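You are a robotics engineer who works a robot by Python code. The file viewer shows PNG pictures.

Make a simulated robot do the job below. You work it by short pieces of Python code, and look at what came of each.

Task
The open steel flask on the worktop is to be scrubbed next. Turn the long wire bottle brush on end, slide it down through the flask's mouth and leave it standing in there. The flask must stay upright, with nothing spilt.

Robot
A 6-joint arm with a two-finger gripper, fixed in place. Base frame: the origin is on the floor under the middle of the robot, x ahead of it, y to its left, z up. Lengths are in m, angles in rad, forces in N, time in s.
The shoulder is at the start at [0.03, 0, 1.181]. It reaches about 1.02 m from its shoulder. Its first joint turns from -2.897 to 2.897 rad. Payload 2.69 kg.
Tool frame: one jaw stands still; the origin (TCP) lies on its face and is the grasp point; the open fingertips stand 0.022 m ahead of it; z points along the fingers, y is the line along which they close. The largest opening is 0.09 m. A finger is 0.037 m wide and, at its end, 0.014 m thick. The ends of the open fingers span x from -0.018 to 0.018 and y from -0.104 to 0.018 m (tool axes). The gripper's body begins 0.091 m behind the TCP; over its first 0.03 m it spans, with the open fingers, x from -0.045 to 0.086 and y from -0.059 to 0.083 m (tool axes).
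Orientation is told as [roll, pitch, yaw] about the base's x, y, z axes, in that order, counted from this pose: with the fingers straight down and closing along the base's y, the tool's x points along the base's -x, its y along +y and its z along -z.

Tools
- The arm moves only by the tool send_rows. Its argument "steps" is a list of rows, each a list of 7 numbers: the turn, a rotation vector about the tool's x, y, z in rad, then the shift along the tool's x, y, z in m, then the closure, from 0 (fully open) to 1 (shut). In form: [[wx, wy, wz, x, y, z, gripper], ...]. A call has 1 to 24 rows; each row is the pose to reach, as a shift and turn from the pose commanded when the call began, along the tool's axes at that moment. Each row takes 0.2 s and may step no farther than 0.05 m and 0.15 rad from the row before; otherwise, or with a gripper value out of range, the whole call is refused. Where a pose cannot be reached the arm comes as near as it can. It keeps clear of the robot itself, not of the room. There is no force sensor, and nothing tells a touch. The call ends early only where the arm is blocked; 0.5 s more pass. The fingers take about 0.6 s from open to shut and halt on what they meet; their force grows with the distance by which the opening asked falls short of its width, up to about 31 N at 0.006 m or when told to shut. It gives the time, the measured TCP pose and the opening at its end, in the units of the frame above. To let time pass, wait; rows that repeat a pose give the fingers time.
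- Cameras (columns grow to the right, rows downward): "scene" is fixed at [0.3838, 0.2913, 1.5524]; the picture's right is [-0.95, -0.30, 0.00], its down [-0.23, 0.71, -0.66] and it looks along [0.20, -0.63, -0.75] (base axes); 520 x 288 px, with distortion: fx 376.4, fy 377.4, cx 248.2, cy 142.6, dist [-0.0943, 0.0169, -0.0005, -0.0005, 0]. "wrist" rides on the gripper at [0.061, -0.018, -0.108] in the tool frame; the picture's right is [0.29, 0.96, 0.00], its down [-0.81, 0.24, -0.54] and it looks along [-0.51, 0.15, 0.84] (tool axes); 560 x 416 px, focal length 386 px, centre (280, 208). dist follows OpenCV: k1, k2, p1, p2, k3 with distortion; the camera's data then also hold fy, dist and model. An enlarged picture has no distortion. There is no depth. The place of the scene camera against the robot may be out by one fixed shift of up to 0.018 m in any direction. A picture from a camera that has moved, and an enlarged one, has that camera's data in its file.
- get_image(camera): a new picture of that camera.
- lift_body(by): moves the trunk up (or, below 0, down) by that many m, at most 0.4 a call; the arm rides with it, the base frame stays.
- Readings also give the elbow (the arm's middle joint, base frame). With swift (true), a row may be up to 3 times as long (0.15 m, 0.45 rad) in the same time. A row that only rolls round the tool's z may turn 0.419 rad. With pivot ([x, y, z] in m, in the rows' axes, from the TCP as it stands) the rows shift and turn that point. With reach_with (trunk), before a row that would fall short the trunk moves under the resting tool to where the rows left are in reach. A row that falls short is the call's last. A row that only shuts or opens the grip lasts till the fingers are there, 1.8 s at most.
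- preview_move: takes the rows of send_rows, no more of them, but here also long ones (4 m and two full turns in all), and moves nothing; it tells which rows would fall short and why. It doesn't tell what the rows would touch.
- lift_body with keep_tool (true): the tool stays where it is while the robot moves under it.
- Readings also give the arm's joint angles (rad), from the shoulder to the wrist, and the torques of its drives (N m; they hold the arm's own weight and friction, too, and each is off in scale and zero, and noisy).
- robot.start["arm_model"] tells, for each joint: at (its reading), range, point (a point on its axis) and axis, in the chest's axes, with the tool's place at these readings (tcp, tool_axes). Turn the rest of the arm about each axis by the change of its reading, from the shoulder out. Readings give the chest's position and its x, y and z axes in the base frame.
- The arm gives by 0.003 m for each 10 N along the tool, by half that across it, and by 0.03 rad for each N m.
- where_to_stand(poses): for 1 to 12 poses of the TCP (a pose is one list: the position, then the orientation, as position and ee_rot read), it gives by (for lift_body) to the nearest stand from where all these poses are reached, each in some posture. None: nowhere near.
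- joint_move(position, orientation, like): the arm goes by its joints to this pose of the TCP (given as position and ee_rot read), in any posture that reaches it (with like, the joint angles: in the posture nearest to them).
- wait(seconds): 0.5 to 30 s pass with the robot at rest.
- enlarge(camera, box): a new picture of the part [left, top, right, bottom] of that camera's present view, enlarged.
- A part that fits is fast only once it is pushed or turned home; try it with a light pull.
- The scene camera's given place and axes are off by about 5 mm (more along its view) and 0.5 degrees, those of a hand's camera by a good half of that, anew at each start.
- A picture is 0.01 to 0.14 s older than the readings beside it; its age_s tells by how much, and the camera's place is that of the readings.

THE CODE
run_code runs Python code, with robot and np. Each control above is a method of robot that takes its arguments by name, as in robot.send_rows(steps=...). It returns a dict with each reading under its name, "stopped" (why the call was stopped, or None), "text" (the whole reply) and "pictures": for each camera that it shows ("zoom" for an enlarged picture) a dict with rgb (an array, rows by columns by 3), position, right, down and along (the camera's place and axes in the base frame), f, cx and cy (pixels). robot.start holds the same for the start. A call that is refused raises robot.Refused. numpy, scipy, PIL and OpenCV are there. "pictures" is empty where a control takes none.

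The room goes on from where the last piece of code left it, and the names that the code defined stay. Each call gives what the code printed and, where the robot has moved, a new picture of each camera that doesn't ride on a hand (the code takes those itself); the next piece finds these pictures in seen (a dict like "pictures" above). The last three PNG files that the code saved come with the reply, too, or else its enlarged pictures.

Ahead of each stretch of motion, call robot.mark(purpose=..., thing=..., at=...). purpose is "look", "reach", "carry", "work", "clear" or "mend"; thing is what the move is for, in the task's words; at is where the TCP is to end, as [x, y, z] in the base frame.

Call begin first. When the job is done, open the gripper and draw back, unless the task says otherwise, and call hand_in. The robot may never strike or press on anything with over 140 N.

Request:
begin()

```text
The code runs in /workdir/runs/start0.
t: 0.0
position: [0.3996, -0.1661, 1.1627]
ee_rot: [0.0, 0.002, 0.0]
gripper_width: 0.09
joint angles: [0.426, 0.082, 0.0, 2.091, 0.0, 0.967, -0.426]
joint torques: [-0.27, -15.55, -0.31, -9.54, -0.27, 0.04, 0.0]
elbow: [0.0951, -0.029, 1.5829]
trunk travel left (down, up): [-0.25, 0.29]
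chest position: [0.0029, -0.0015, 1.1811]
chest axes: [[1.0, -0.0002, -0.0019], [0.0002, 1.0, 0.0007], [0.0019, -0.0007, 1.0]]
at 0 s; pictures: scene
```

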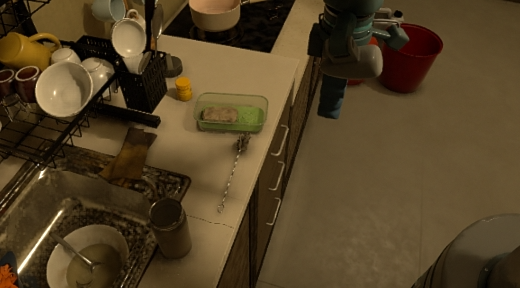

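```python
import json
from PIL import Image
print({k:(v if k!='pictures' else None) for k,v in robot.start.items()})
for k,v in robot.start['pictures'].items():
    print(k,{a:b for a,b in v.items() if a!='rgb'})
w=robot.get_image(camera='wrist')
print({a:b for a,b in w['pictures']['wrist'].items() if a!='rgb'})
Image.fromarray(w['pictures']['wrist']['rgb']).save('w0.png')
z=robot.enlarge(camera='scene',box=[130,100,290,270])
print({a:b for a,b in z['pictures']['zoom'].items() if a!='rgb'}, z['pictures']['zoom']['rgb'].shape)
Image.fromarray(z['pictures']['zoom']['rgb']).save('z0.png')
s=robot.get_image(camera='scene')
Image.fromarray(s['pictures']['scene']['rgb']).resize((1560,864),Image.LANCZOS).save('s0.png')
```

```text
{'stopped': None, 'text': 't: 0.0\nposition: [0.3996, -0.1661, 1.1627]\nee_rot: [0.0, 0.002, 0.0]\ngripper_width: 0.09\njoint angles: [0.426, 0.082, 0.0, 2.091, 0.0, 0.967, -0.426]\njoint torques: [-0.27, -15.55, -0.31, -9.54, -0.27, 0.04, 0.0]\nelbow: [0.0951, -0.029, 1.5829]\ntrunk travel left (down, up): [-0.25, 0.29]\nchest position: [0.0029, -0.0015, 1.1811]\nchest axes: [[1.0, -0.0002, -0.0019], [0.0002, 1.0, 0.0007], [0.0019, -0.0007, 1.0]]', 't': 0.0, 'position': [0.3996, -0.1661, 1.1627], 'ee_rot': [0.0, 0.002, 0.0], 'gripper_width': 0.09, 'joint angles': [0.426, 0.082, 0.0, 2.091, 0.0, 0.967, -0.426], 'joint torques': [-0.27, -15.55, -0.31, -9.54, -0.27, 0.04, 0.0], 'elbow': [0.0951, -0.029, 1.5829], 'trunk travel left (down, up)': [-0.25, 0.29], 'chest position': [0.0029, -0.0015, 1.1811], 'chest axes': [[1.0, -0.0002, -0.0019], [0.0002, 1.0, 0.0007], [0.0019, -0.0007, 1.0]], 'pictures': None, 'arm_model': {'at': [0.42499, 0.08168, 0.0, 2.09143, 0.00035, 0.96761, -0.42499], 'range': [[-2.86234, 2.86234], [-1.46608, 2.05949], [0.0, 0.0], [0.03491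, 2.56563], [-2.86234, 2.86234], [-2.00713, 2.00713], [-3.00197, 3.00197]], 'point': [[0.0281, 0.0007, -0.1724], [0.0278, 0.0008, 0.0007], [0.0366, -0.0032, 0.122], [0.0931, -0.0288, 0.4019], [0.2035, -0.0788, 0.3668], [0.3949, -0.1654, 0.223], [0.3951, -0.1654, 0.153]], 'axis': [[0.0019, -0.0007, -1.0], [0.4123, 0.911, 0.0001], [0.0, 0.0, 0.0], [0.4123, 0.911, 0.0001], [0.7518, -0.3401, -0.5649], [0.4125, 0.911, 0.0004], [0.0027, -0.0008, -1.0]], 'slides': [False, False, False, False, False, False, False], 'tcp': [0.3955, -0.1656, -0.015], 'tool_axes': [[-1.0, 0.0001, -0.0027], [0.0001, 1.0, -0.0008], [0.0027, -0.0008, -1.0]]}}
scene {'position': array([0.3838, 0.2913, 1.5524]), 'right': array([-0.9526, -0.3043,  0.    ]), 'down': array([-0.2283,  0.7145, -0.6613]), 'along': array([ 0.2012, -0.6299, -0.7501]), 'f': 376.4, 'cx': 248.2, 'cy': 142.6, 'fy': 377.4, 'dist': array([-0.0943,  0.0169, -0.0005, -0.0005,  0.    ]), 'model': 'radial', 'age_s': 0.118}
wrist {'position': array([ 0.3385, -0.1872,  1.2708]), 'right': array([-2.877e-01,  9.577e-01,  2.000e-04]), 'down': array([0.8088, 0.2428, 0.5356]), 'along': array([ 0.5129,  0.1543, -0.8445]), 'f': 386.3, 'cx': 280.0, 'cy': 208.0, 'age_s': 0.123}
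{'position': array([ 0.3385, -0.1872,  1.2708]), 'right': array([-2.877e-01,  9.577e-01,  2.000e-04]), 'down': array([0.8088, 0.2428, 0.5356]), 'along': array([ 0.5129,  0.1543, -0.8445]), 'f': 386.3, 'cx': 280.0, 'cy': 208.0, 'age_s': 0.123}
{'position': array([0.3838, 0.2913, 1.5524]), 'right': array([-0.9526, -0.3043,  0.    ]), 'down': array([-0.2283,  0.7145, -0.6613]), 'along': array([ 0.2012, -0.6299, -0.7501]), 'f': 629.9, 'cx': 325.3, 'cy': 71.7, 'age_s': 0.118} (289, 520, 3)
at 0 s; pictures: w0.png, z0.png, s0.png
```

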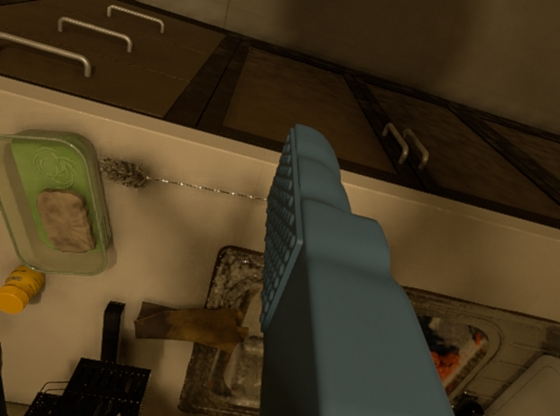

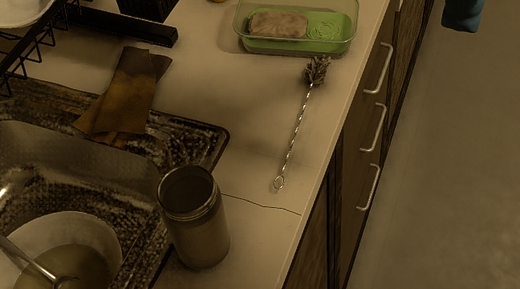

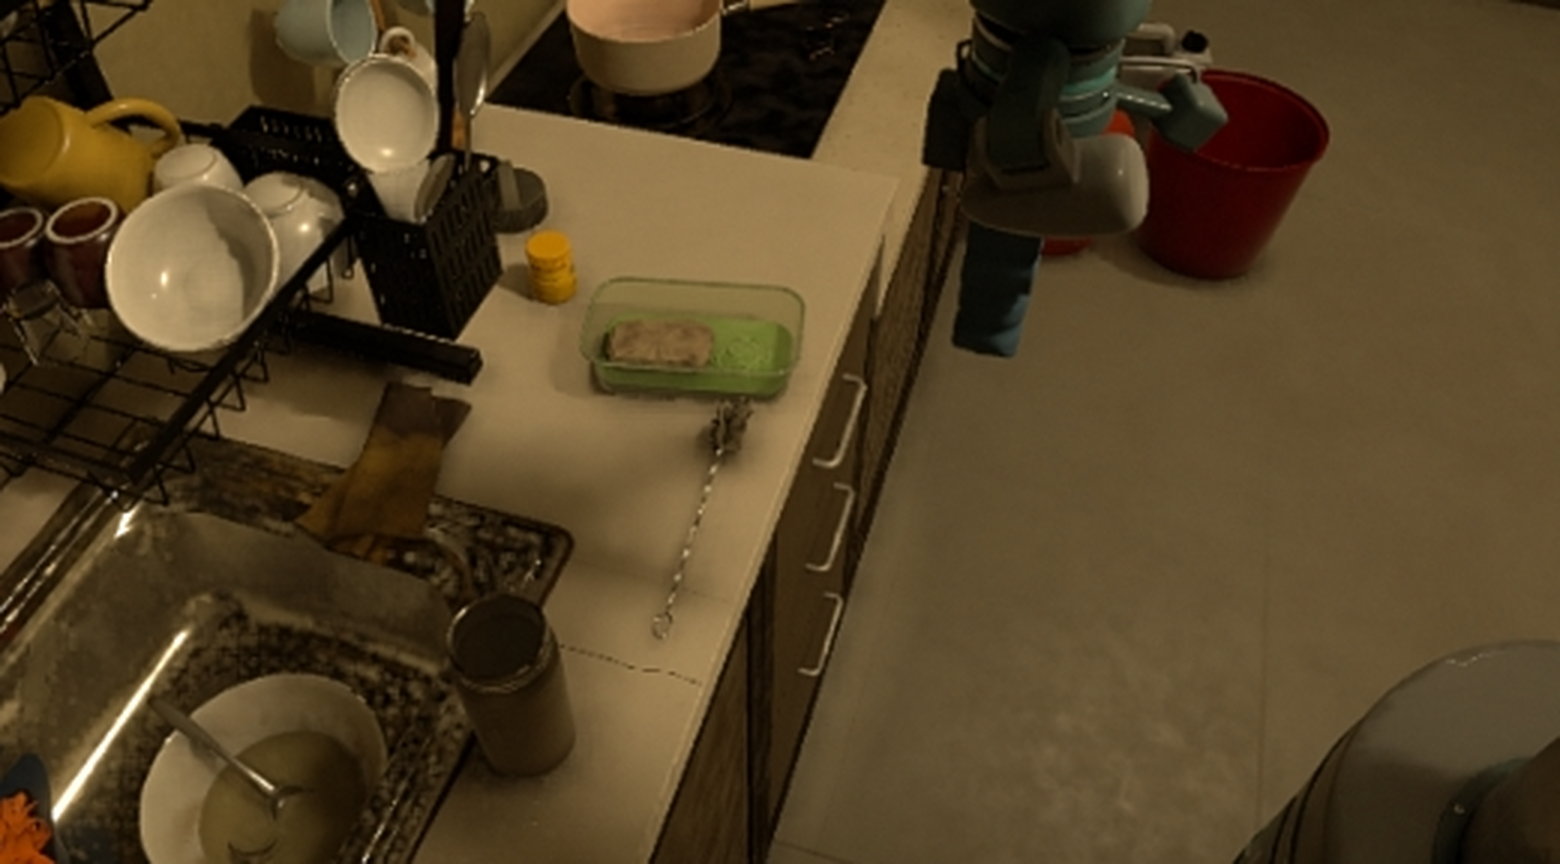

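```python
def show(cam,box,name,scale=2,gamma=0.7):
    z=robot.enlarge(camera=cam,box=box)['pictures']['zoom']
    im=(255*(z['rgb']/255.)**gamma).astype(np.uint8)
    Image.fromarray(im).resize((im.shape[1]*scale,im.shape[0]*scale),Image.LANCZOS).save(name)
    print(name,z['rgb'].shape,{a:b for a,b in z.items() if a!='rgb'})
    return z
zf=show('scene',[125,190,215,265],'a.png')
zb=show('scene',[195,125,275,220],'b.png')
zw=show('wrist',[80,120,280,260],'c.png')
```

```text
a.png (289, 520, 3) {'position': array([0.3838, 0.2913, 1.5524]), 'right': array([-0.9526, -0.3043,  0.    ]), 'down': array([-0.2283,  0.7145, -0.6613]), 'along': array([ 0.2012, -0.6299, -0.7501]), 'f': 1407.5, 'cx': 557.1, 'cy': -177.2, 'age_s': 0.118}
b.png (289, 520, 3) {'position': array([0.3838, 0.2913, 1.5524]), 'right': array([-0.9526, -0.3043,  0.    ]), 'down': array([-0.2283,  0.7145, -0.6613]), 'along': array([ 0.2012, -0.6299, -0.7501]), 'f': 1141.3, 'cx': 300.3, 'cy': 53.2, 'age_s': 0.118}
c.png (416, 560, 3) {'position': array([ 0.3385, -0.1872,  1.2708]), 'right': array([-2.877e-01,  9.577e-01,  2.000e-04]), 'down': array([0.8088, 0.2428, 0.5356]), 'along': array([ 0.5129,  0.1543, -0.8445]), 'f': 1081.6, 'cx': 560.0, 'cy': 258.4, 'age_s': 0.123}
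at 0 s; pictures: a.png, b.png, c.png
```

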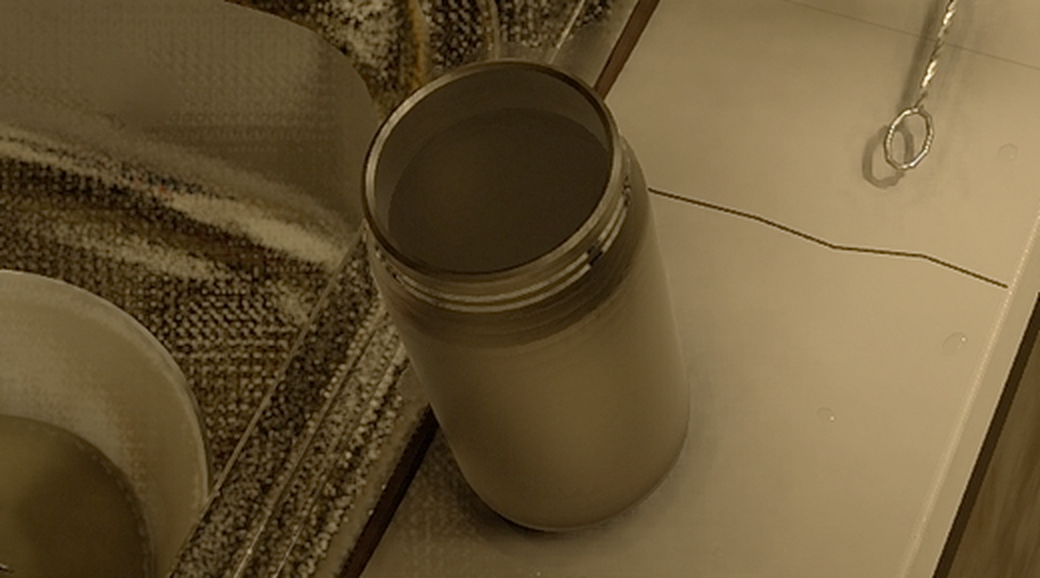

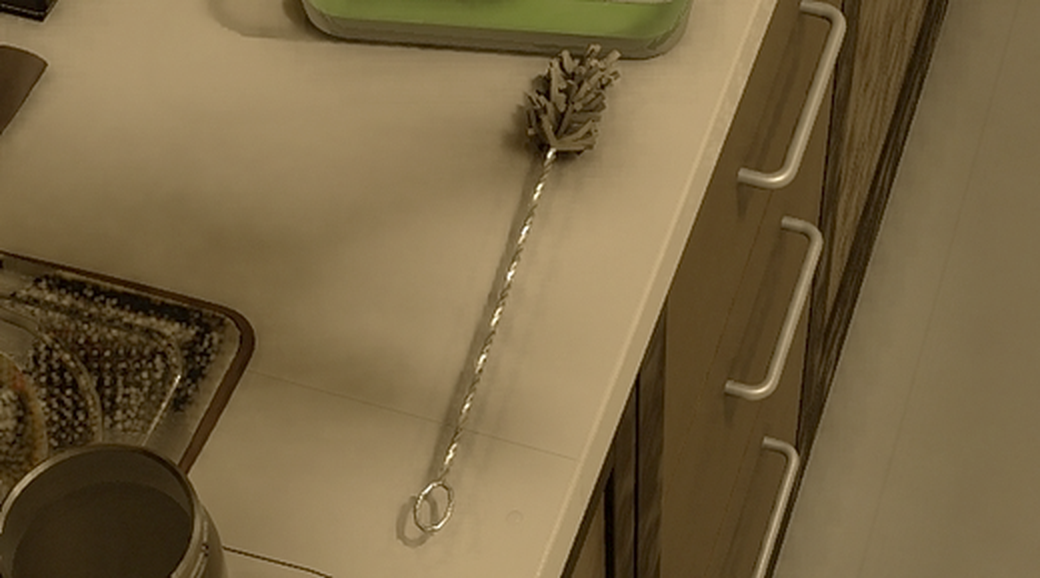

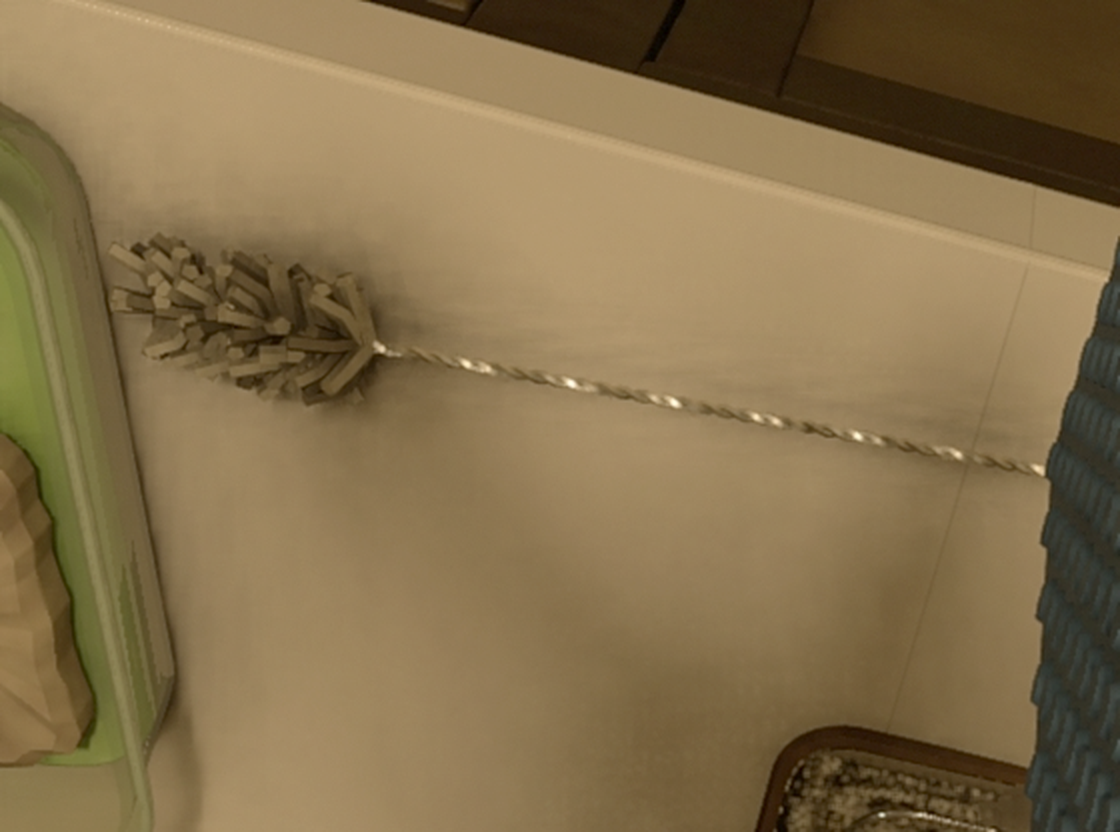

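```python
import cv2
from scipy.spatial.transform import Rotation as Rot
def ray(p,u,v):
    if 'dist' in p and p.get('dist') is not None:
        K=np.array([[p['f'],0,p['cx']],[0,p.get('fy',p['f']),p['cy']],[0,0,1]])
        x,y=cv2.undistortPoints(np.array([[[u,v]]],float),K,np.array(p['dist']))[0,0]
    else:
        x=(u-p['cx'])/p['f']; y=(v-p['cy'])/p['f']
    d=x*np.array(p['right'])+y*np.array(p['down'])+np.array(p['along'])
    return np.array(p['position'],float),d/np.linalg.norm(d)
def tri(rays):
    A=np.zeros((3,3));b=np.zeros(3)
    for o,d in rays:
        M=np.eye(3)-np.outer(d,d);A+=M;b+=M@o
    X=np.linalg.solve(A,b)
    return X,[float(np.linalg.norm(np.cross(X-o,d))) for o,d in rays]
def onz(r,z):
    o,d=r;return o+d*(z-o[2])/d[2]
def proj(p,X):
    X=np.array(X,float)-p['position']
    c=np.array([X@p['right'],X@p['down'],X@p['along']])
    x,y=c[0]/c[2],c[1]/c[2]
    if p.get('dist') is not None:
        k1,k2,p1,p2,k3=p['dist'];r2=x*x+y*y
        s=1+k1*r2+k2*r2*r2+k3*r2**3
        x,y=x*s+2*p1*x*y+p2*(r2+2*x*x), y*s+p1*(r2+2*y*y)+2*p2*x*y
    return np.array([p['cx']+p['f']*x,p['cy']+p.get('fy',p['f'])*y])
def R2(p,u,v,s=2): return ray(p,(u+.5)/s-.5,(v+.5)/s-.5)
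np.set_printoptions(precision=4,suppress=True)
print('neck',tri([R2(zb,551,152),R2(zw,377,349)]))
print('seam edge',tri([R2(zb,578,459),R2(zw,1030,262)]))
print('seam sink',tri([R2(zb,252,371),R2(zw,890,727)]))
zg=show('scene',[290,0,420,130],'a.png')
zw2=show('wrist',[0,0,280,208],'b.png')
zs2=show('scene',[170,80,310,230],'c.png')
```

```text
neck (array([ 0.5904, -0.2749,  0.851 ]), [0.007546652803281714, 0.007546652803281536])
seam edge (array([ 0.5366, -0.1447,  0.8388]), [0.006046489236093394, 0.006046489236093228])
seam sink (array([ 0.6656, -0.1437,  0.8432]), [0.007284291516759708, 0.007284291516759582])
a.png (289, 520, 3) {'position': array([0.3838, 0.2913, 1.5524]), 'right': array([-0.9526, -0.3043,  0.    ]), 'down': array([-0.2283,  0.7145, -0.6613]), 'along': array([ 0.2012, -0.6299, -0.7501]), 'f': 809.0, 'cx': 23.9, 'cy': 315.8, 'age_s': 0.118}
b.png (416, 560, 3) {'position': array([ 0.3385, -0.1872,  1.2708]), 'right': array([-0.2877,  0.9577,  0.0002]), 'down': array([0.8088, 0.2428, 0.5356]), 'along': array([ 0.5129,  0.1543, -0.8445]), 'f': 772.6, 'cx': 560.0, 'cy': 416.0, 'age_s': 0.123}
c.png (289, 520, 3) {'position': array([0.3838, 0.2913, 1.5524]), 'right': array([-0.9526, -0.3043,  0.    ]), 'down': array([-0.2283,  0.7145, -0.6613]), 'along': array([ 0.2012, -0.6299, -0.7501]), 'f': 720.6, 'cx': 275.8, 'cy': 120.3, 'age_s': 0.118}
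at 0 s; pictures: a.png, b.png, c.png
```

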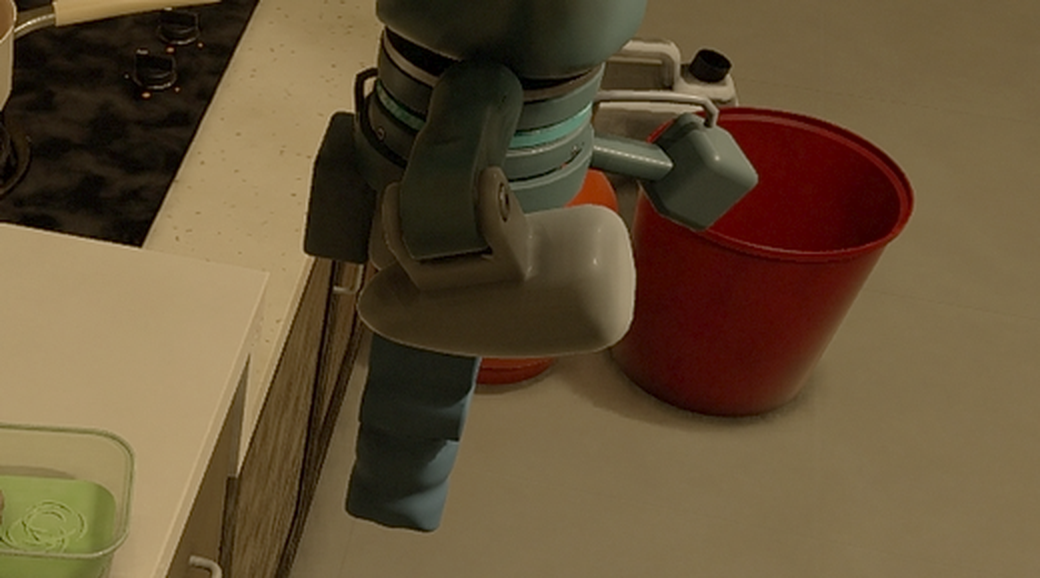

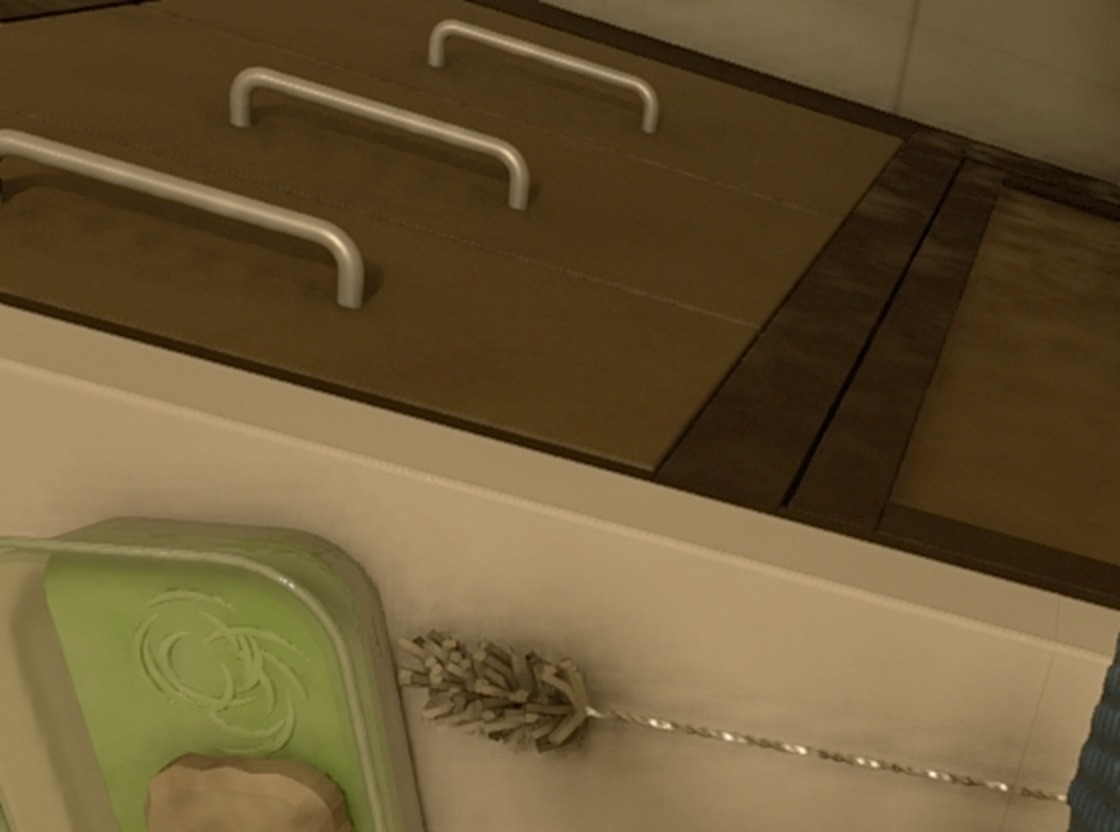

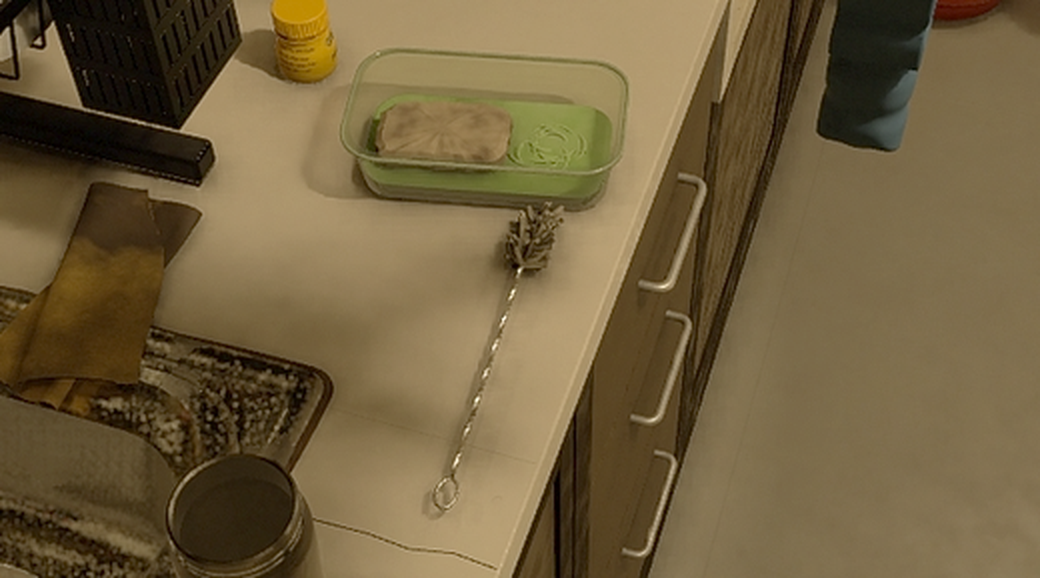

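```python
R0=np.diag([-1.,1,-1])
def Rof(rot): return Rot.from_euler('xyz',rot).as_matrix()@R0
def rotof(R): return Rot.from_matrix(R@R0.T).as_euler('xyz')
st=robot.start
P=np.array(st['position']);R=Rof(st['ee_rot'])
z=robot.enlarge(camera='scene',box=[305,80,365,125])['pictures']['zoom']
im=cv2.resize((255*(z['rgb']/255.)**0.6).astype(np.uint8),None,fx=2,fy=2,interpolation=cv2.INTER_CUBIC)
for x in(-.018,.018):
  for y in (0,.014,.018,-.09,-.104):
    u=(proj(z,P+R@np.array([x,y,.022]))+.5)*2-.5
    print(x,y,u)
    cv2.circle(im,tuple(int(a) for a in u),3,(255,0,0),-1)
Image.fromarray(im).save('a.png')
zt=z
```

```text
-0.018 0 [255.7826 308.7919]
-0.018 0.014 [234.1426 381.7626]
-0.018 0.018 [227.8415 403.0103]
-0.018 -0.09 [ 381.0978 -113.7752]
-0.018 -0.104 [ 398.6832 -173.0737]
0.018 0 [540.6092 368.1704]
0.018 0.014 [522.9749 442.9383]
0.018 0.018 [517.8389 464.7145]
0.018 -0.09 [642.6024 -64.2717]
0.018 -0.104 [ 656.8979 -124.8834]
at 0 s; pictures: a.png
```

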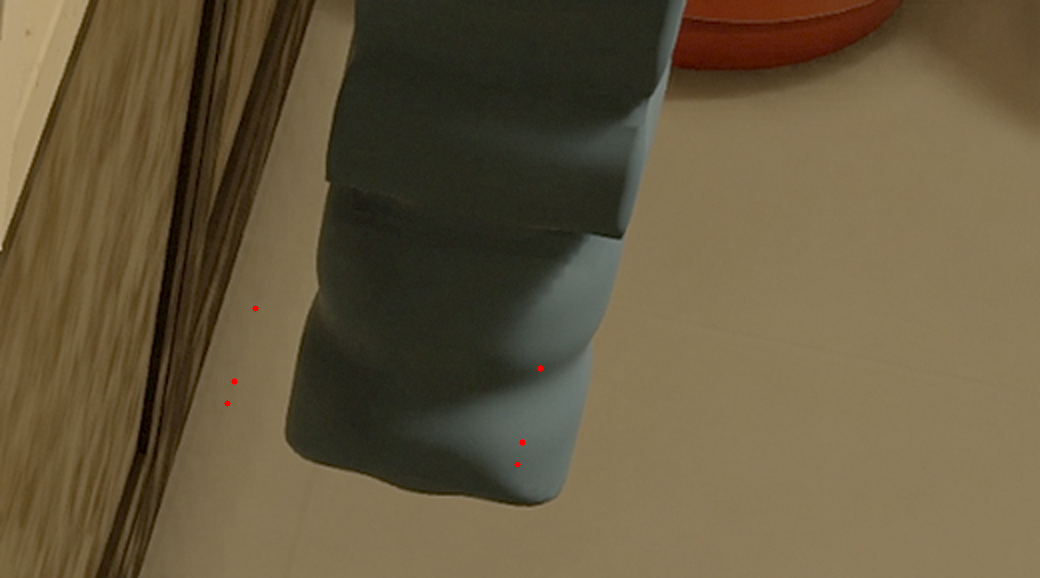

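```python
from scipy.optimize import least_squares
pairs=[((zb,551,152),(zw,377,349)),((zb,578,459),(zw,1030,262)),((zb,252,371),(zw,890,727)),
((zb,741,176),(zw2,350,303)),((zb,728,388),(zw2,518,206)),((zb,785,221),(zw2,240,123)),((zb,765,441),(zw2,436,64)),((zs2,625,552),(zw2,650,130))]
def adj(p,x):
    q=dict(p);Rr=Rot.from_rotvec(x[3:6]).as_matrix()
    q['position']=p['position']+x[:3]
    for k in('right','down','along'):q[k]=Rr@p[k]
    return q
def res(x):
    r=[]
    for a,b in pairs:
        o1,d1=R2(adj(a[0],x),a[1],a[2]);o2,d2=R2(adj(b[0],x[6:]),b[1],b[2])
        n=np.cross(d1,d2);n/=np.linalg.norm(n);r.append((o1-o2)@n/0.001)
    q=adj(zt,x)
    for xx,uv in((-.018,(283,448)),(.018,(560,508))):
        u=(proj(q,P+R@np.array([xx,.014,.022]))+.5)*2-.5
        r+=list((u-uv)/np.array([10,20]))
    r+=list(x[:3]/0.01)+list(x[3:6]/0.006)+list(x[6:9]/0.002)+list(x[9:]/0.004)
    return np.array(r)
sol=least_squares(res,np.zeros(12));xs=sol.x;print(xs,res(xs))
for a,b in pairs: print(tri([R2(adj(a[0],xs),a[1],a[2]),R2(adj(b[0],xs[6:]),b[1],b[2])]))
```

```text
[ 0.0041  0.0007  0.0071 -0.0039 -0.0055  0.001  -0.      0.0004 -0.0005
  0.0014  0.0023 -0.    ] [-0.5936  1.1109 -0.1921 -0.3056 -0.4076  0.3223  0.7617 -0.8026 -0.5595
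  0.1121  0.4695  0.1409  0.411   0.065   0.7102 -0.6464 -0.9248  0.1623
 -0.0019  0.1771 -0.2706  0.3427  0.5862 -0.0035]
(array([ 0.595 , -0.2771,  0.8533]), [0.0002968048409040208, 0.00029680484090395954])
(array([ 0.5399, -0.1462,  0.8432]), [0.0005554380361338844, 0.0005554380361339746])
(array([ 0.6708, -0.1456,  0.8446]), [9.602630171716253e-05, 9.602630171710199e-05])
(array([ 0.5446, -0.4085,  0.7067]), [0.00015277612887062235, 0.00015277612887075305])
(array([ 0.544 , -0.4075,  0.5282]), [0.00020380784354523984, 0.00020380784354545866])
(array([ 0.5428, -0.5249,  0.5343]), [0.0001611724776588564, 0.00016117247765886944])
(array([ 0.5426, -0.5237,  0.308 ]), [0.0003808588798768851, 0.0003808588798770275])
(array([ 0.5421, -0.4049,  0.3053]), [0.0004013010626167259, 0.00040130106261681095])
at 0 s; pictures: none, as the robot has not moved
```

```python
ZC=0.845
S=lambda p:adj(p,xs)
print('tip',onz(R2(S(zb),592,52),ZC+.016),'neck',onz(R2(S(zb),551,152),ZC+.013),'ring base',onz(R2(S(zb),441,482),ZC+.009),'ring end',onz(R2(S(zb),428,532),ZC+.009))
print('wrist tip',onz(R2(zw,112,285),ZC+.016),onz(R2(zw,377,349),ZC+.013),onz(R2(zw,1040,470),ZC+.01))
def circ(p,pts,z):
    Q=np.array([onz(R2(p,*a),z)[:2] for a in pts])
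    s=least_squares(lambda c:np.linalg.norm(Q-c[:2],axis=1)-c[2],[*Q.mean(0),.03]);return s.x,np.abs(s.fun).max()
base=[(475,495),(510,522),(555,530),(600,523),(645,497),(678,460),(689,420)]
rim=[(362,192),(375,140),(420,88),(505,59),(575,75),(612,112),(620,160),(595,220),(540,266),(465,285),(400,265),(370,228)]
print('base',circ(S(zf),base,ZC+.004))
for h in(.12,.13,.14,.15,.16,.17):print(h,circ(S(zf),rim,ZC+h))
```

```text
tip [ 0.5937 -0.3281  0.861 ] neck [ 0.5933 -0.2731  0.858 ] ring base [ 0.5823 -0.1156  0.854 ] ring end [ 0.5794 -0.0947  0.854 ]
wrist tip [ 0.593  -0.3318  0.861 ] [ 0.5942 -0.2774  0.858 ] [ 0.5842 -0.1322  0.855 ]
base (array([0.6388, 0.0021, 0.032 ]), np.float64(0.00040040204254915973))
0.12 (array([ 0.6445, -0.0044,  0.0312]), np.float64(0.0006541298620279419))
0.13 (array([0.6402, 0.0006, 0.0307]), np.float64(0.0006431269106491853))
0.14 (array([0.6359, 0.0056, 0.0302]), np.float64(0.0006321239321366058))
0.15 (array([0.6316, 0.0106, 0.0297]), np.float64(0.0006211209536397776))
0.16 (array([0.6273, 0.0156, 0.0291]), np.float64(0.0006101179751361561))
0.17 (array([0.6229, 0.0206, 0.0286]), np.float64(0.0005991149966389983))
at 0 s; pictures: none, as the robot has not moved
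```

```python
am=robot.start['arm_model']
qa=np.array(am['at']);rng=np.array(am['range'])
CH=np.array(robot.start['chest position']);CA=np.array(robot.start['chest axes']).T
def fk(q,ch=None,allp=False):
    ch=CH if ch is None else ch
    Rr=np.eye(3);t=np.zeros(3);pts=[]
    for i in range(7):
        ax=np.array(am['axis'][i]);p=np.array(am['point'][i])
        pts.append(ch+CA@(Rr@p+t))
        if np.linalg.norm(ax)<.5: continue
        Ri=Rot.from_rotvec(ax/np.linalg.norm(ax)*(q[i]-qa[i])).as_matrix()
        t=t+Rr@(p-Ri@p);Rr=Rr@Ri
    Pp=ch+CA@(Rr@np.array(am['tcp'])+t);Rt=CA@Rr@np.array(am['tool_axes']).T
    return (Pp,Rt,pts) if allp else (Pp,Rt)
idx=[0,1,3,4,5,6]
def ik(Pt,Rt,q0,ch=None):
    def f(x):
        q=np.zeros(7);q[idx]=x;p,r=fk(q,ch)
        return np.r_[p-Pt,.3*Rot.from_matrix(r@Rt.T).as_rotvec()]
    s=least_squares(f,np.array(q0)[idx]);q=np.zeros(7);q[idx]=s.x
    return q,np.abs(s.fun).max()
print(fk(qa))
Rz=lambda a:Rot.from_euler('z',a,degrees=True).as_matrix()
Rx=lambda a:Rot.from_euler('x',a,degrees=True).as_matrix()
Rg=Rz(-86)@R0;Pg=np.array([.589,-.15,.869])
q=qa
for s in np.linspace(0,1,6):
    q,e=ik(P+(Pg-P)*s,Rz(-86*s)@R0,q)
qg=q;print('grasp',qg,e)
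from scipy.spatial.transform import Slerp
for psi in(90,60,45,30,15,0):
    Rf=Rz(psi-90)@Rx(90)@Rz(-90)@R0
    sl=Slerp([0,1],Rot.from_matrix([Rg,Rf]));q=qg;print('psi',psi,'angle',np.degrees(Rot.from_matrix(Rf@Rg.T).magnitude()))
    Pa=np.array([.589,-.15,.95]);Pb=np.array([.639,.002,1.20])
    for s in np.linspace(0,1,11):
        q,e=ik(Pa+(Pb-Pa)*s,sl(s).as_matrix(),q)
        if round(s*10)%2==0:print('  ',round(s,1),q,round(e,4))
    q,e=ik(np.array([.639,.002,1.035]),Rf,q);print('   down',q)
```

```text
(array([ 0.3983, -0.1672,  1.1652]), array([[-1.    ,  0.0003,  0.0008],
       [ 0.0003,  1.    , -0.0001],
       [-0.0008, -0.0001, -1.    ]]))
grasp [0.2612 0.9045 0.     1.6692 0.0001 0.5678 1.2396] 2.024187373272923e-09
psi 90 angle 90.06978483686288
   0.0 [0.2612 0.7566 0.     1.6874 0.0001 0.6975 1.2396] 0.0
   0.2 [0.3252 0.7401 0.     1.5873 0.3621 0.9583 0.9557] 0.0
   0.4 [0.374  0.7636 0.     1.4879 0.6122 1.2321 0.8391] 0.0
   0.6 [0.4005 0.806  0.     1.4121 0.8371 1.478  0.8045] 0.0
   0.8 [0.4    0.8499 0.     1.3747 1.0716 1.6838 0.8129] 0.0
   1.0 [0.3688 0.884  0.     1.3787 1.3289 1.8521 0.8445] 0.0
   down [0.3688 1.1692 0.     1.3025 1.2765 1.7965 0.6363]
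psi 60 angle 94.90369710119026
   0.0 [0.2612 0.7566 0.     1.6874 0.0001 0.6975 1.2396] 0.0
   0.2 [0.3343 0.6984 0.     1.6719 0.4326 0.8393 0.958 ] 0.0
   0.4 [0.3948 0.6697 0.     1.6757 0.7742 1.0089 0.801 ] 0.0
   0.6 [0.4315 0.6577 0.     1.7104 1.077  1.1751 0.7115] 0.0
   0.8 [0.4344 0.6538 0.     1.7758 1.3719 1.3343 0.6557] 0.0
   1.0 [0.3937 0.6536 0.     1.8601 1.676  1.4946 0.6238] 0.0
   down [0.3937 0.9899 0.     1.7909 1.6923 1.525  0.358 ]
psi 45 angle 99.90240705003666
   0.0 [0.2612 0.7566 0.     1.6874 0.0001 0.6975 1.2396] 0.0
   0.2 [0.3356 0.6777 0.     1.7146 0.4667 0.7758 0.9596] 0.0
   0.4 [0.3966 0.6249 0.     1.7667 0.8706 0.8937 0.7662] 0.0
   0.6 [0.4305 0.5903 0.     1.8484 1.2368 1.0306 0.6316] 0.0
   0.8 [0.4231 0.5693 0.     1.952  1.5886 1.1856 0.5371] 0.0
   1.0 [0.3597 0.5597 0.     2.0587 1.9449 1.3629 0.4838] 0.0
   down [0.3597 0.9329 0.     1.9873 1.9871 1.4799 0.2022]
psi 30 angle 106.30881823683879
   0.0 [0.2612 0.7566 0.     1.6874 0.0001 0.6975 1.2396] 0.0
   0.2 [0.3345 0.6572 0.     1.757  0.4998 0.7098 0.9621] 0.0
   0.4 [0.3915 0.5825 0.     1.8544 0.9841 0.7769 0.716 ] 0.0
   0.6 [0.415  0.5292 0.     1.9763 1.4385 0.8953 0.519 ] 0.0
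   0.8 [0.3849 0.4968 0.     2.1071 1.866  1.0639 0.384 ] 0.0
   1.0 [0.2813 0.4849 0.     2.2185 2.2872 1.2722 0.3258] 0.0
   down [0.2812 0.8982 0.     2.1431 2.3341 1.5013 0.0723]
psi 15 angle 113.86578172044362
   0.0 [0.2612 0.7566 0.     1.6874 0.0001 0.6975 1.2396] 0.0
   0.2 [0.3307 0.6373 0.     1.7989 0.5313 0.6412 0.9662] 0.0
   0.4 [0.3784 0.5433 0.     1.9375 1.1233 0.6596 0.6432] 0.0
   0.6 [0.3818 0.4764 0.     2.0913 1.6981 0.776  0.3613] 0.0
   0.8 [0.3138 0.4403 0.     2.2344 2.2114 0.9794 0.1959] 0.0
   1.0 [0.1542 0.4357 0.     2.3247 2.6972 1.2236 0.1606] 0.0
   down [0.1542 0.8828 0.     2.2454 2.7254 1.5584 0.0054]
psi 0 angle 122.33565411545074
   0.0 [0.2612 0.7566 0.     1.6874 0.0001 0.6975 1.2396] 0.0
   0.2 [0.3239 0.6183 0.     1.8397 0.5601 0.57   0.9732] 0.0
   0.4 [0.3562 0.5083 0.     2.0145 1.3029 0.544  0.5342] 0.0
   0.6 [0.3283 0.4347 0.     2.1892 2.031  0.684  0.1465] 0.0
   0.8 [ 0.2077  0.4054  0.      2.3241  2.6168  0.9412 -0.0155] 0.0
   1.0 [-0.0075  0.4188  0.      2.3617  3.1494  1.2096 -0.0028] 0.0
   down [-0.0075  0.8792  0.      2.2806  3.1489  1.5889  0.0001]
at 0 s; pictures: none, as the robot has not moved
```

```python
cmdP=np.array(st['position']);cmdR=Rof(st['ee_rot']);cmdG=0.
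def rows_for(poses):
    return [[*Rot.from_matrix(cmdR.T@r).as_rotvec(),*(cmdR.T@(p-cmdP)),float(g)] for p,r,g in poses]
def send(poses,**k):
    global cmdP,cmdR,cmdG,last
    rows=[[float(a) for a in r] for r in rows_for(poses)]
    last=robot.send_rows(steps=rows,**k)
    cmdP,cmdR,cmdG=np.array(poses[-1][0]),poses[-1][1],poses[-1][2]
    print(last['text']);print('stopped',last['stopped'],'cmd',cmdP,rotof(cmdR))
    return last
def ease(n): 
    s=np.arange(1,n+1)/n;return .5*s+.5*(3*s*s-2*s**3)
def line(Pt,Rt,g,n):
    sl=Slerp([0,1],Rot.from_matrix([cmdR,Rt]))
    return [(cmdP+(np.array(Pt)-cmdP)*s,sl(min(s,1)).as_matrix(),cmdG+(g-cmdG)*min(s,1)) for s in ease(n)]
Ppre=np.array([.593,-.15,.935])
poses=line(Ppre,Rg,.6,14)
print(robot.preview_move(steps=[[float(a) for a in r] for r in rows_for(poses)])['text'])
robot.mark(purpose='reach',thing='wire bottle brush',at=[.589,-.15,.869])
send(poses)
w1=robot.get_image(camera='wrist')['pictures']['wrist']
def save(p,name,scale=2,gamma=.7):
    im=(255*(p['rgb']/255.)**gamma).astype(np.uint8)
    Image.fromarray(im).resize((im.shape[1]*scale,im.shape[0]*scale),Image.LANCZOS).save(name)
save(w1,'a.png')
zs3=show('scene',[170,110,290,240],'b.png')
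```

```text
every row is in reach
t: 4.0
position: [0.5932, -0.1511, 0.9368]
ee_rot: [-0.003, 0.003, -1.498]
gripper_width: 0.0356
joint angles: [0.262, 0.775, 0.0, 1.682, 0.002, 0.684, 1.234]
joint torques: [-0.71, -30.84, -0.7, -7.14, -0.25, 0.0, -0.01]
elbow: [0.3297, -0.0801, 1.444]
joints allow a turn about the tool's z of: [1.745, -4.189]
trunk travel left (down, up): [-0.25, 0.29]
chest position: [0.0047, -0.0019, 1.1808]
chest axes: [[1.0, 0.0, -0.0035], [0.0, 1.0, 0.0008], [0.0035, -0.0008, 1.0]]
stopped None cmd [ 0.593 -0.15   0.935] [ 0.     0.    -1.501]
b.png (289, 520, 3) {'position': array([0.3838, 0.2913, 1.5524]), 'right': array([-0.9526, -0.3043,  0.    ]), 'down': array([-0.2283,  0.7145, -0.6613]), 'along': array([ 0.2012, -0.6299, -0.7501]), 'f': 830.9, 'cx': 300.6, 'cy': 72.0, 'age_s': 0.127}
at 4 s; pictures: scene, a.png, b.png
```

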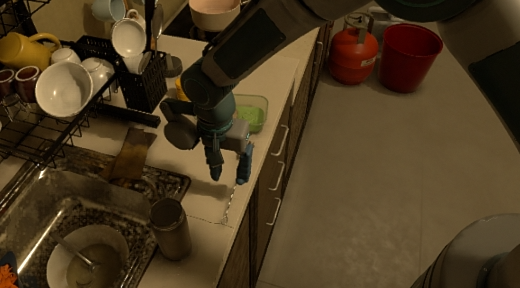

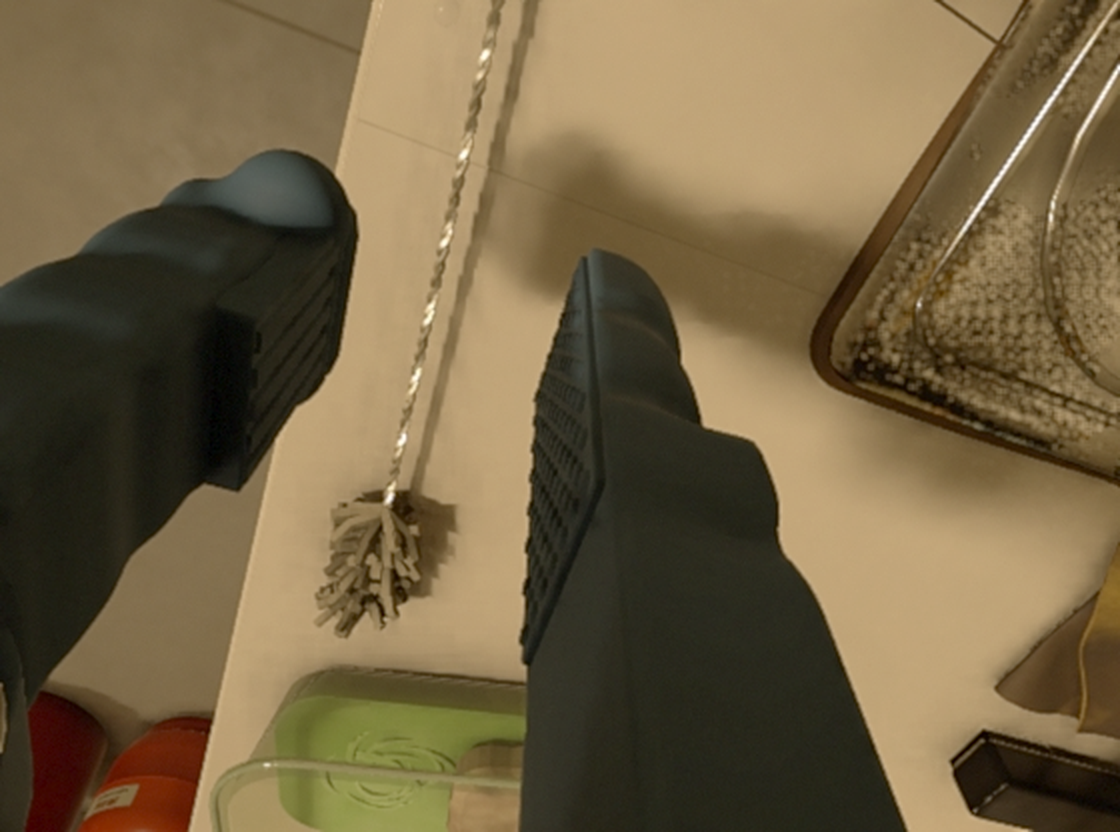

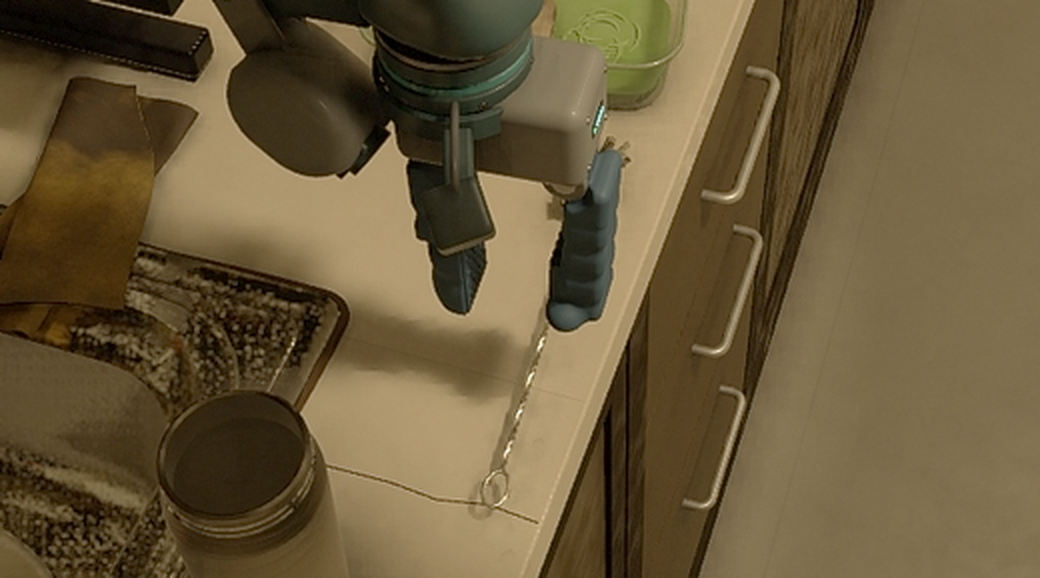

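```python
zb2=show('scene',[195,125,275,235],'a.png')
zw3=show('wrist',[130,0,330,150],'b.png')
zw4=show('wrist',[110,200,270,340],'c.png')
r=robot.get_image(camera='wrist');print(r['text'])
w1b=r['pictures']['wrist']
print('ring now',onz(R2(S(zs3),497,470),ZC+.009),onz(R2(S(zs3),492,507),ZC+.009))
print('neck now',onz(R2(w1,389,497),ZC+.014),'tip',onz(R2(w1,355,625),ZC+.014))
print('seam edge',tri([R2(w1,358,118),R2(zw,1030,262)]))
print('seam sink',tri([R2(w1,830,298),R2(zw,890,727)]))
```

```text
a.png (289, 520, 3) {'position': array([0.3838, 0.2913, 1.5524]), 'right': array([-0.9526, -0.3043,  0.    ]), 'down': array([-0.2283,  0.7145, -0.6613]), 'along': array([ 0.2012, -0.6299, -0.7501]), 'f': 984.1, 'cx': 294.7, 'cy': 45.8, 'age_s': 0.127}
b.png (416, 560, 3) {'position': array([ 0.5705, -0.0921,  1.0464]), 'right': array([ 0.9338,  0.3577, -0.0006]), 'down': array([ 0.3028, -0.7895,  0.5339]), 'along': array([ 0.1904, -0.4987, -0.8455]), 'f': 1071.3, 'cx': 418.7, 'cy': 576.9, 'age_s': 0.132}
c.png (416, 560, 3) {'position': array([ 0.5705, -0.0921,  1.0464]), 'right': array([ 0.9338,  0.3577, -0.0006]), 'down': array([ 0.3028, -0.7895,  0.5339]), 'along': array([ 0.1904, -0.4987, -0.8455]), 'f': 1147.8, 'cx': 547.4, 'cy': 23.8, 'age_s': 0.132}
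taken
ring now [ 0.5664 -0.0895  0.854 ] [ 0.5618 -0.0699  0.854 ]
neck now [ 0.574  -0.2488  0.859 ] tip [ 0.5768 -0.3077  0.859 ]
seam edge (array([ 0.5384, -0.1469,  0.8477]), [0.000525025789169657, 0.0005250257891696593])
seam sink (array([ 0.6718, -0.1466,  0.8461]), [8.164038383981887e-05, 8.16403838398118e-05])
at 4 s; pictures: a.png, b.png, c.png
```

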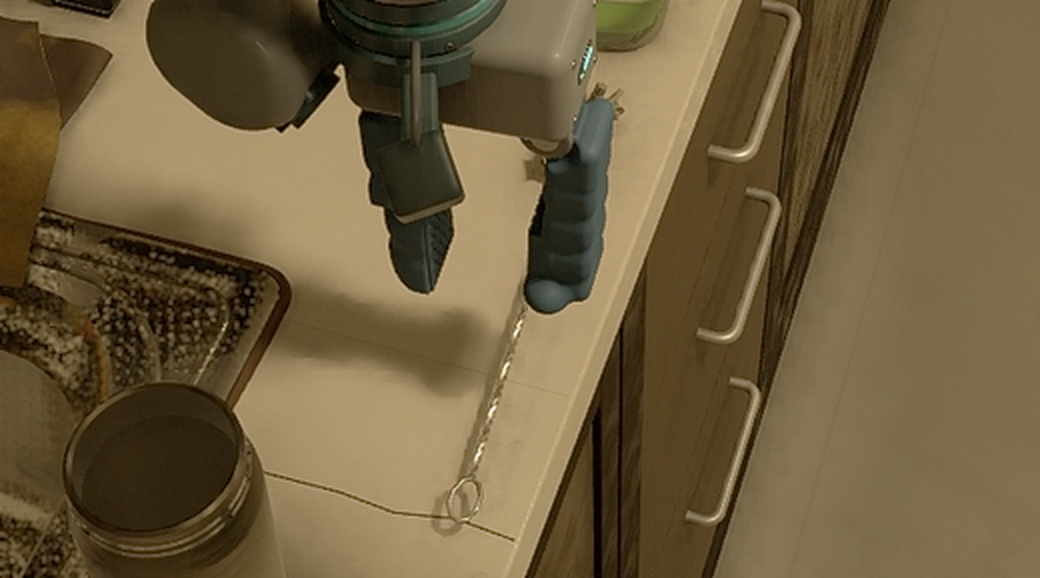

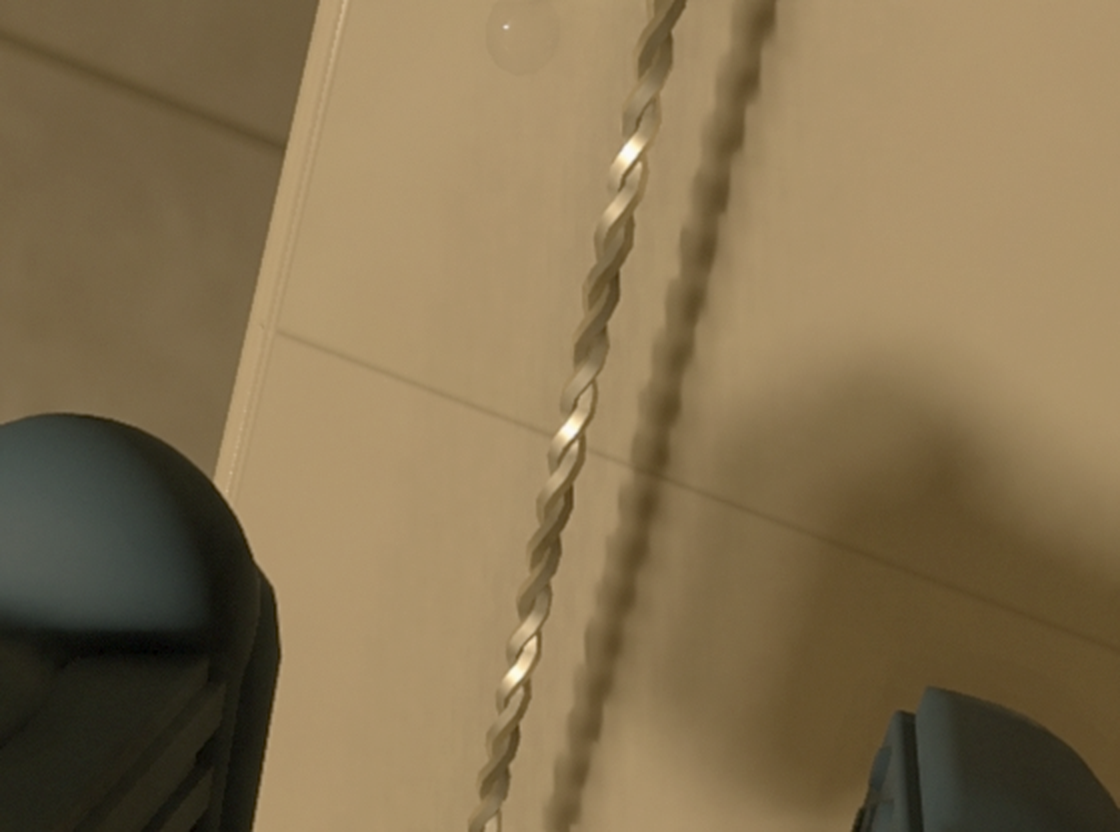

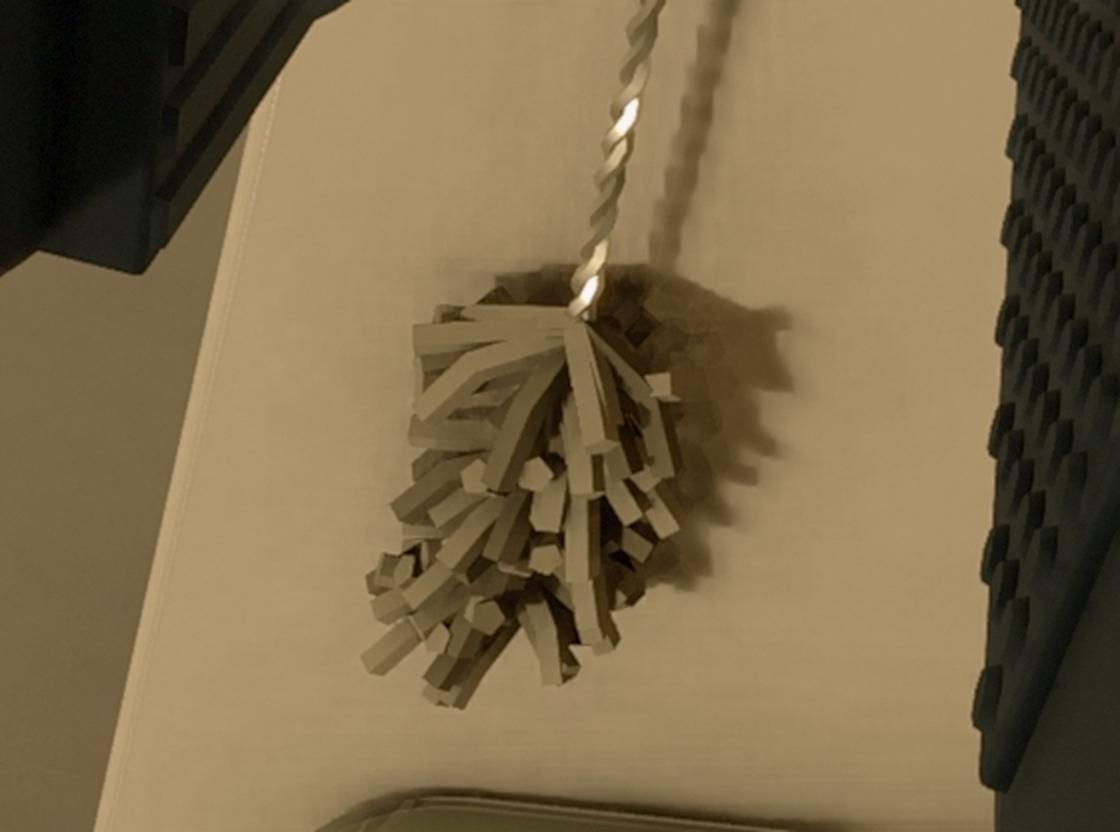

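```python
s_now=robot.get_image(camera='scene')['pictures']['scene']
d=np.abs(s_now['rgb'].astype(float)-robot.start['pictures']['scene']['rgb']).mean(2)
Image.fromarray(np.clip(d*6,0,255).astype(np.uint8)).resize((1040,576)).save('a.png')
print('wrist diff',np.abs(cv2.GaussianBlur(w1b['rgb'].astype(float)-w1['rgb'],(5,5),0)).max())
P1=np.array(last['position']);R1=Rof(last['ee_rot'])
def adjw(p,Rt,x):
    return adj(p,np.r_[Rt@x[:3],Rt@x[3:6]])
zw5=show('wrist',[380,0,560,260],'b.png')
zs5=show('scene',[150,160,250,240],'c.png')
```

```text
wrist diff 13.36328125
b.png (416, 560, 3) {'position': array([ 0.5705, -0.0921,  1.0464]), 'right': array([ 0.9338,  0.3577, -0.0006]), 'down': array([ 0.3028, -0.7895,  0.5339]), 'along': array([ 0.1904, -0.4987, -0.8455]), 'f': 618.0, 'cx': 112.0, 'cy': 332.8, 'age_s': 0.132}
c.png (289, 520, 3) {'position': array([0.3838, 0.2913, 1.5524]), 'right': array([-0.9526, -0.3043,  0.    ]), 'down': array([-0.2283,  0.7145, -0.6613]), 'along': array([ 0.2012, -0.6299, -0.7501]), 'f': 1341.4, 'cx': 433.9, 'cy': -62.0, 'age_s': 0.127}
at 4 s; pictures: a.png, b.png, c.png
```

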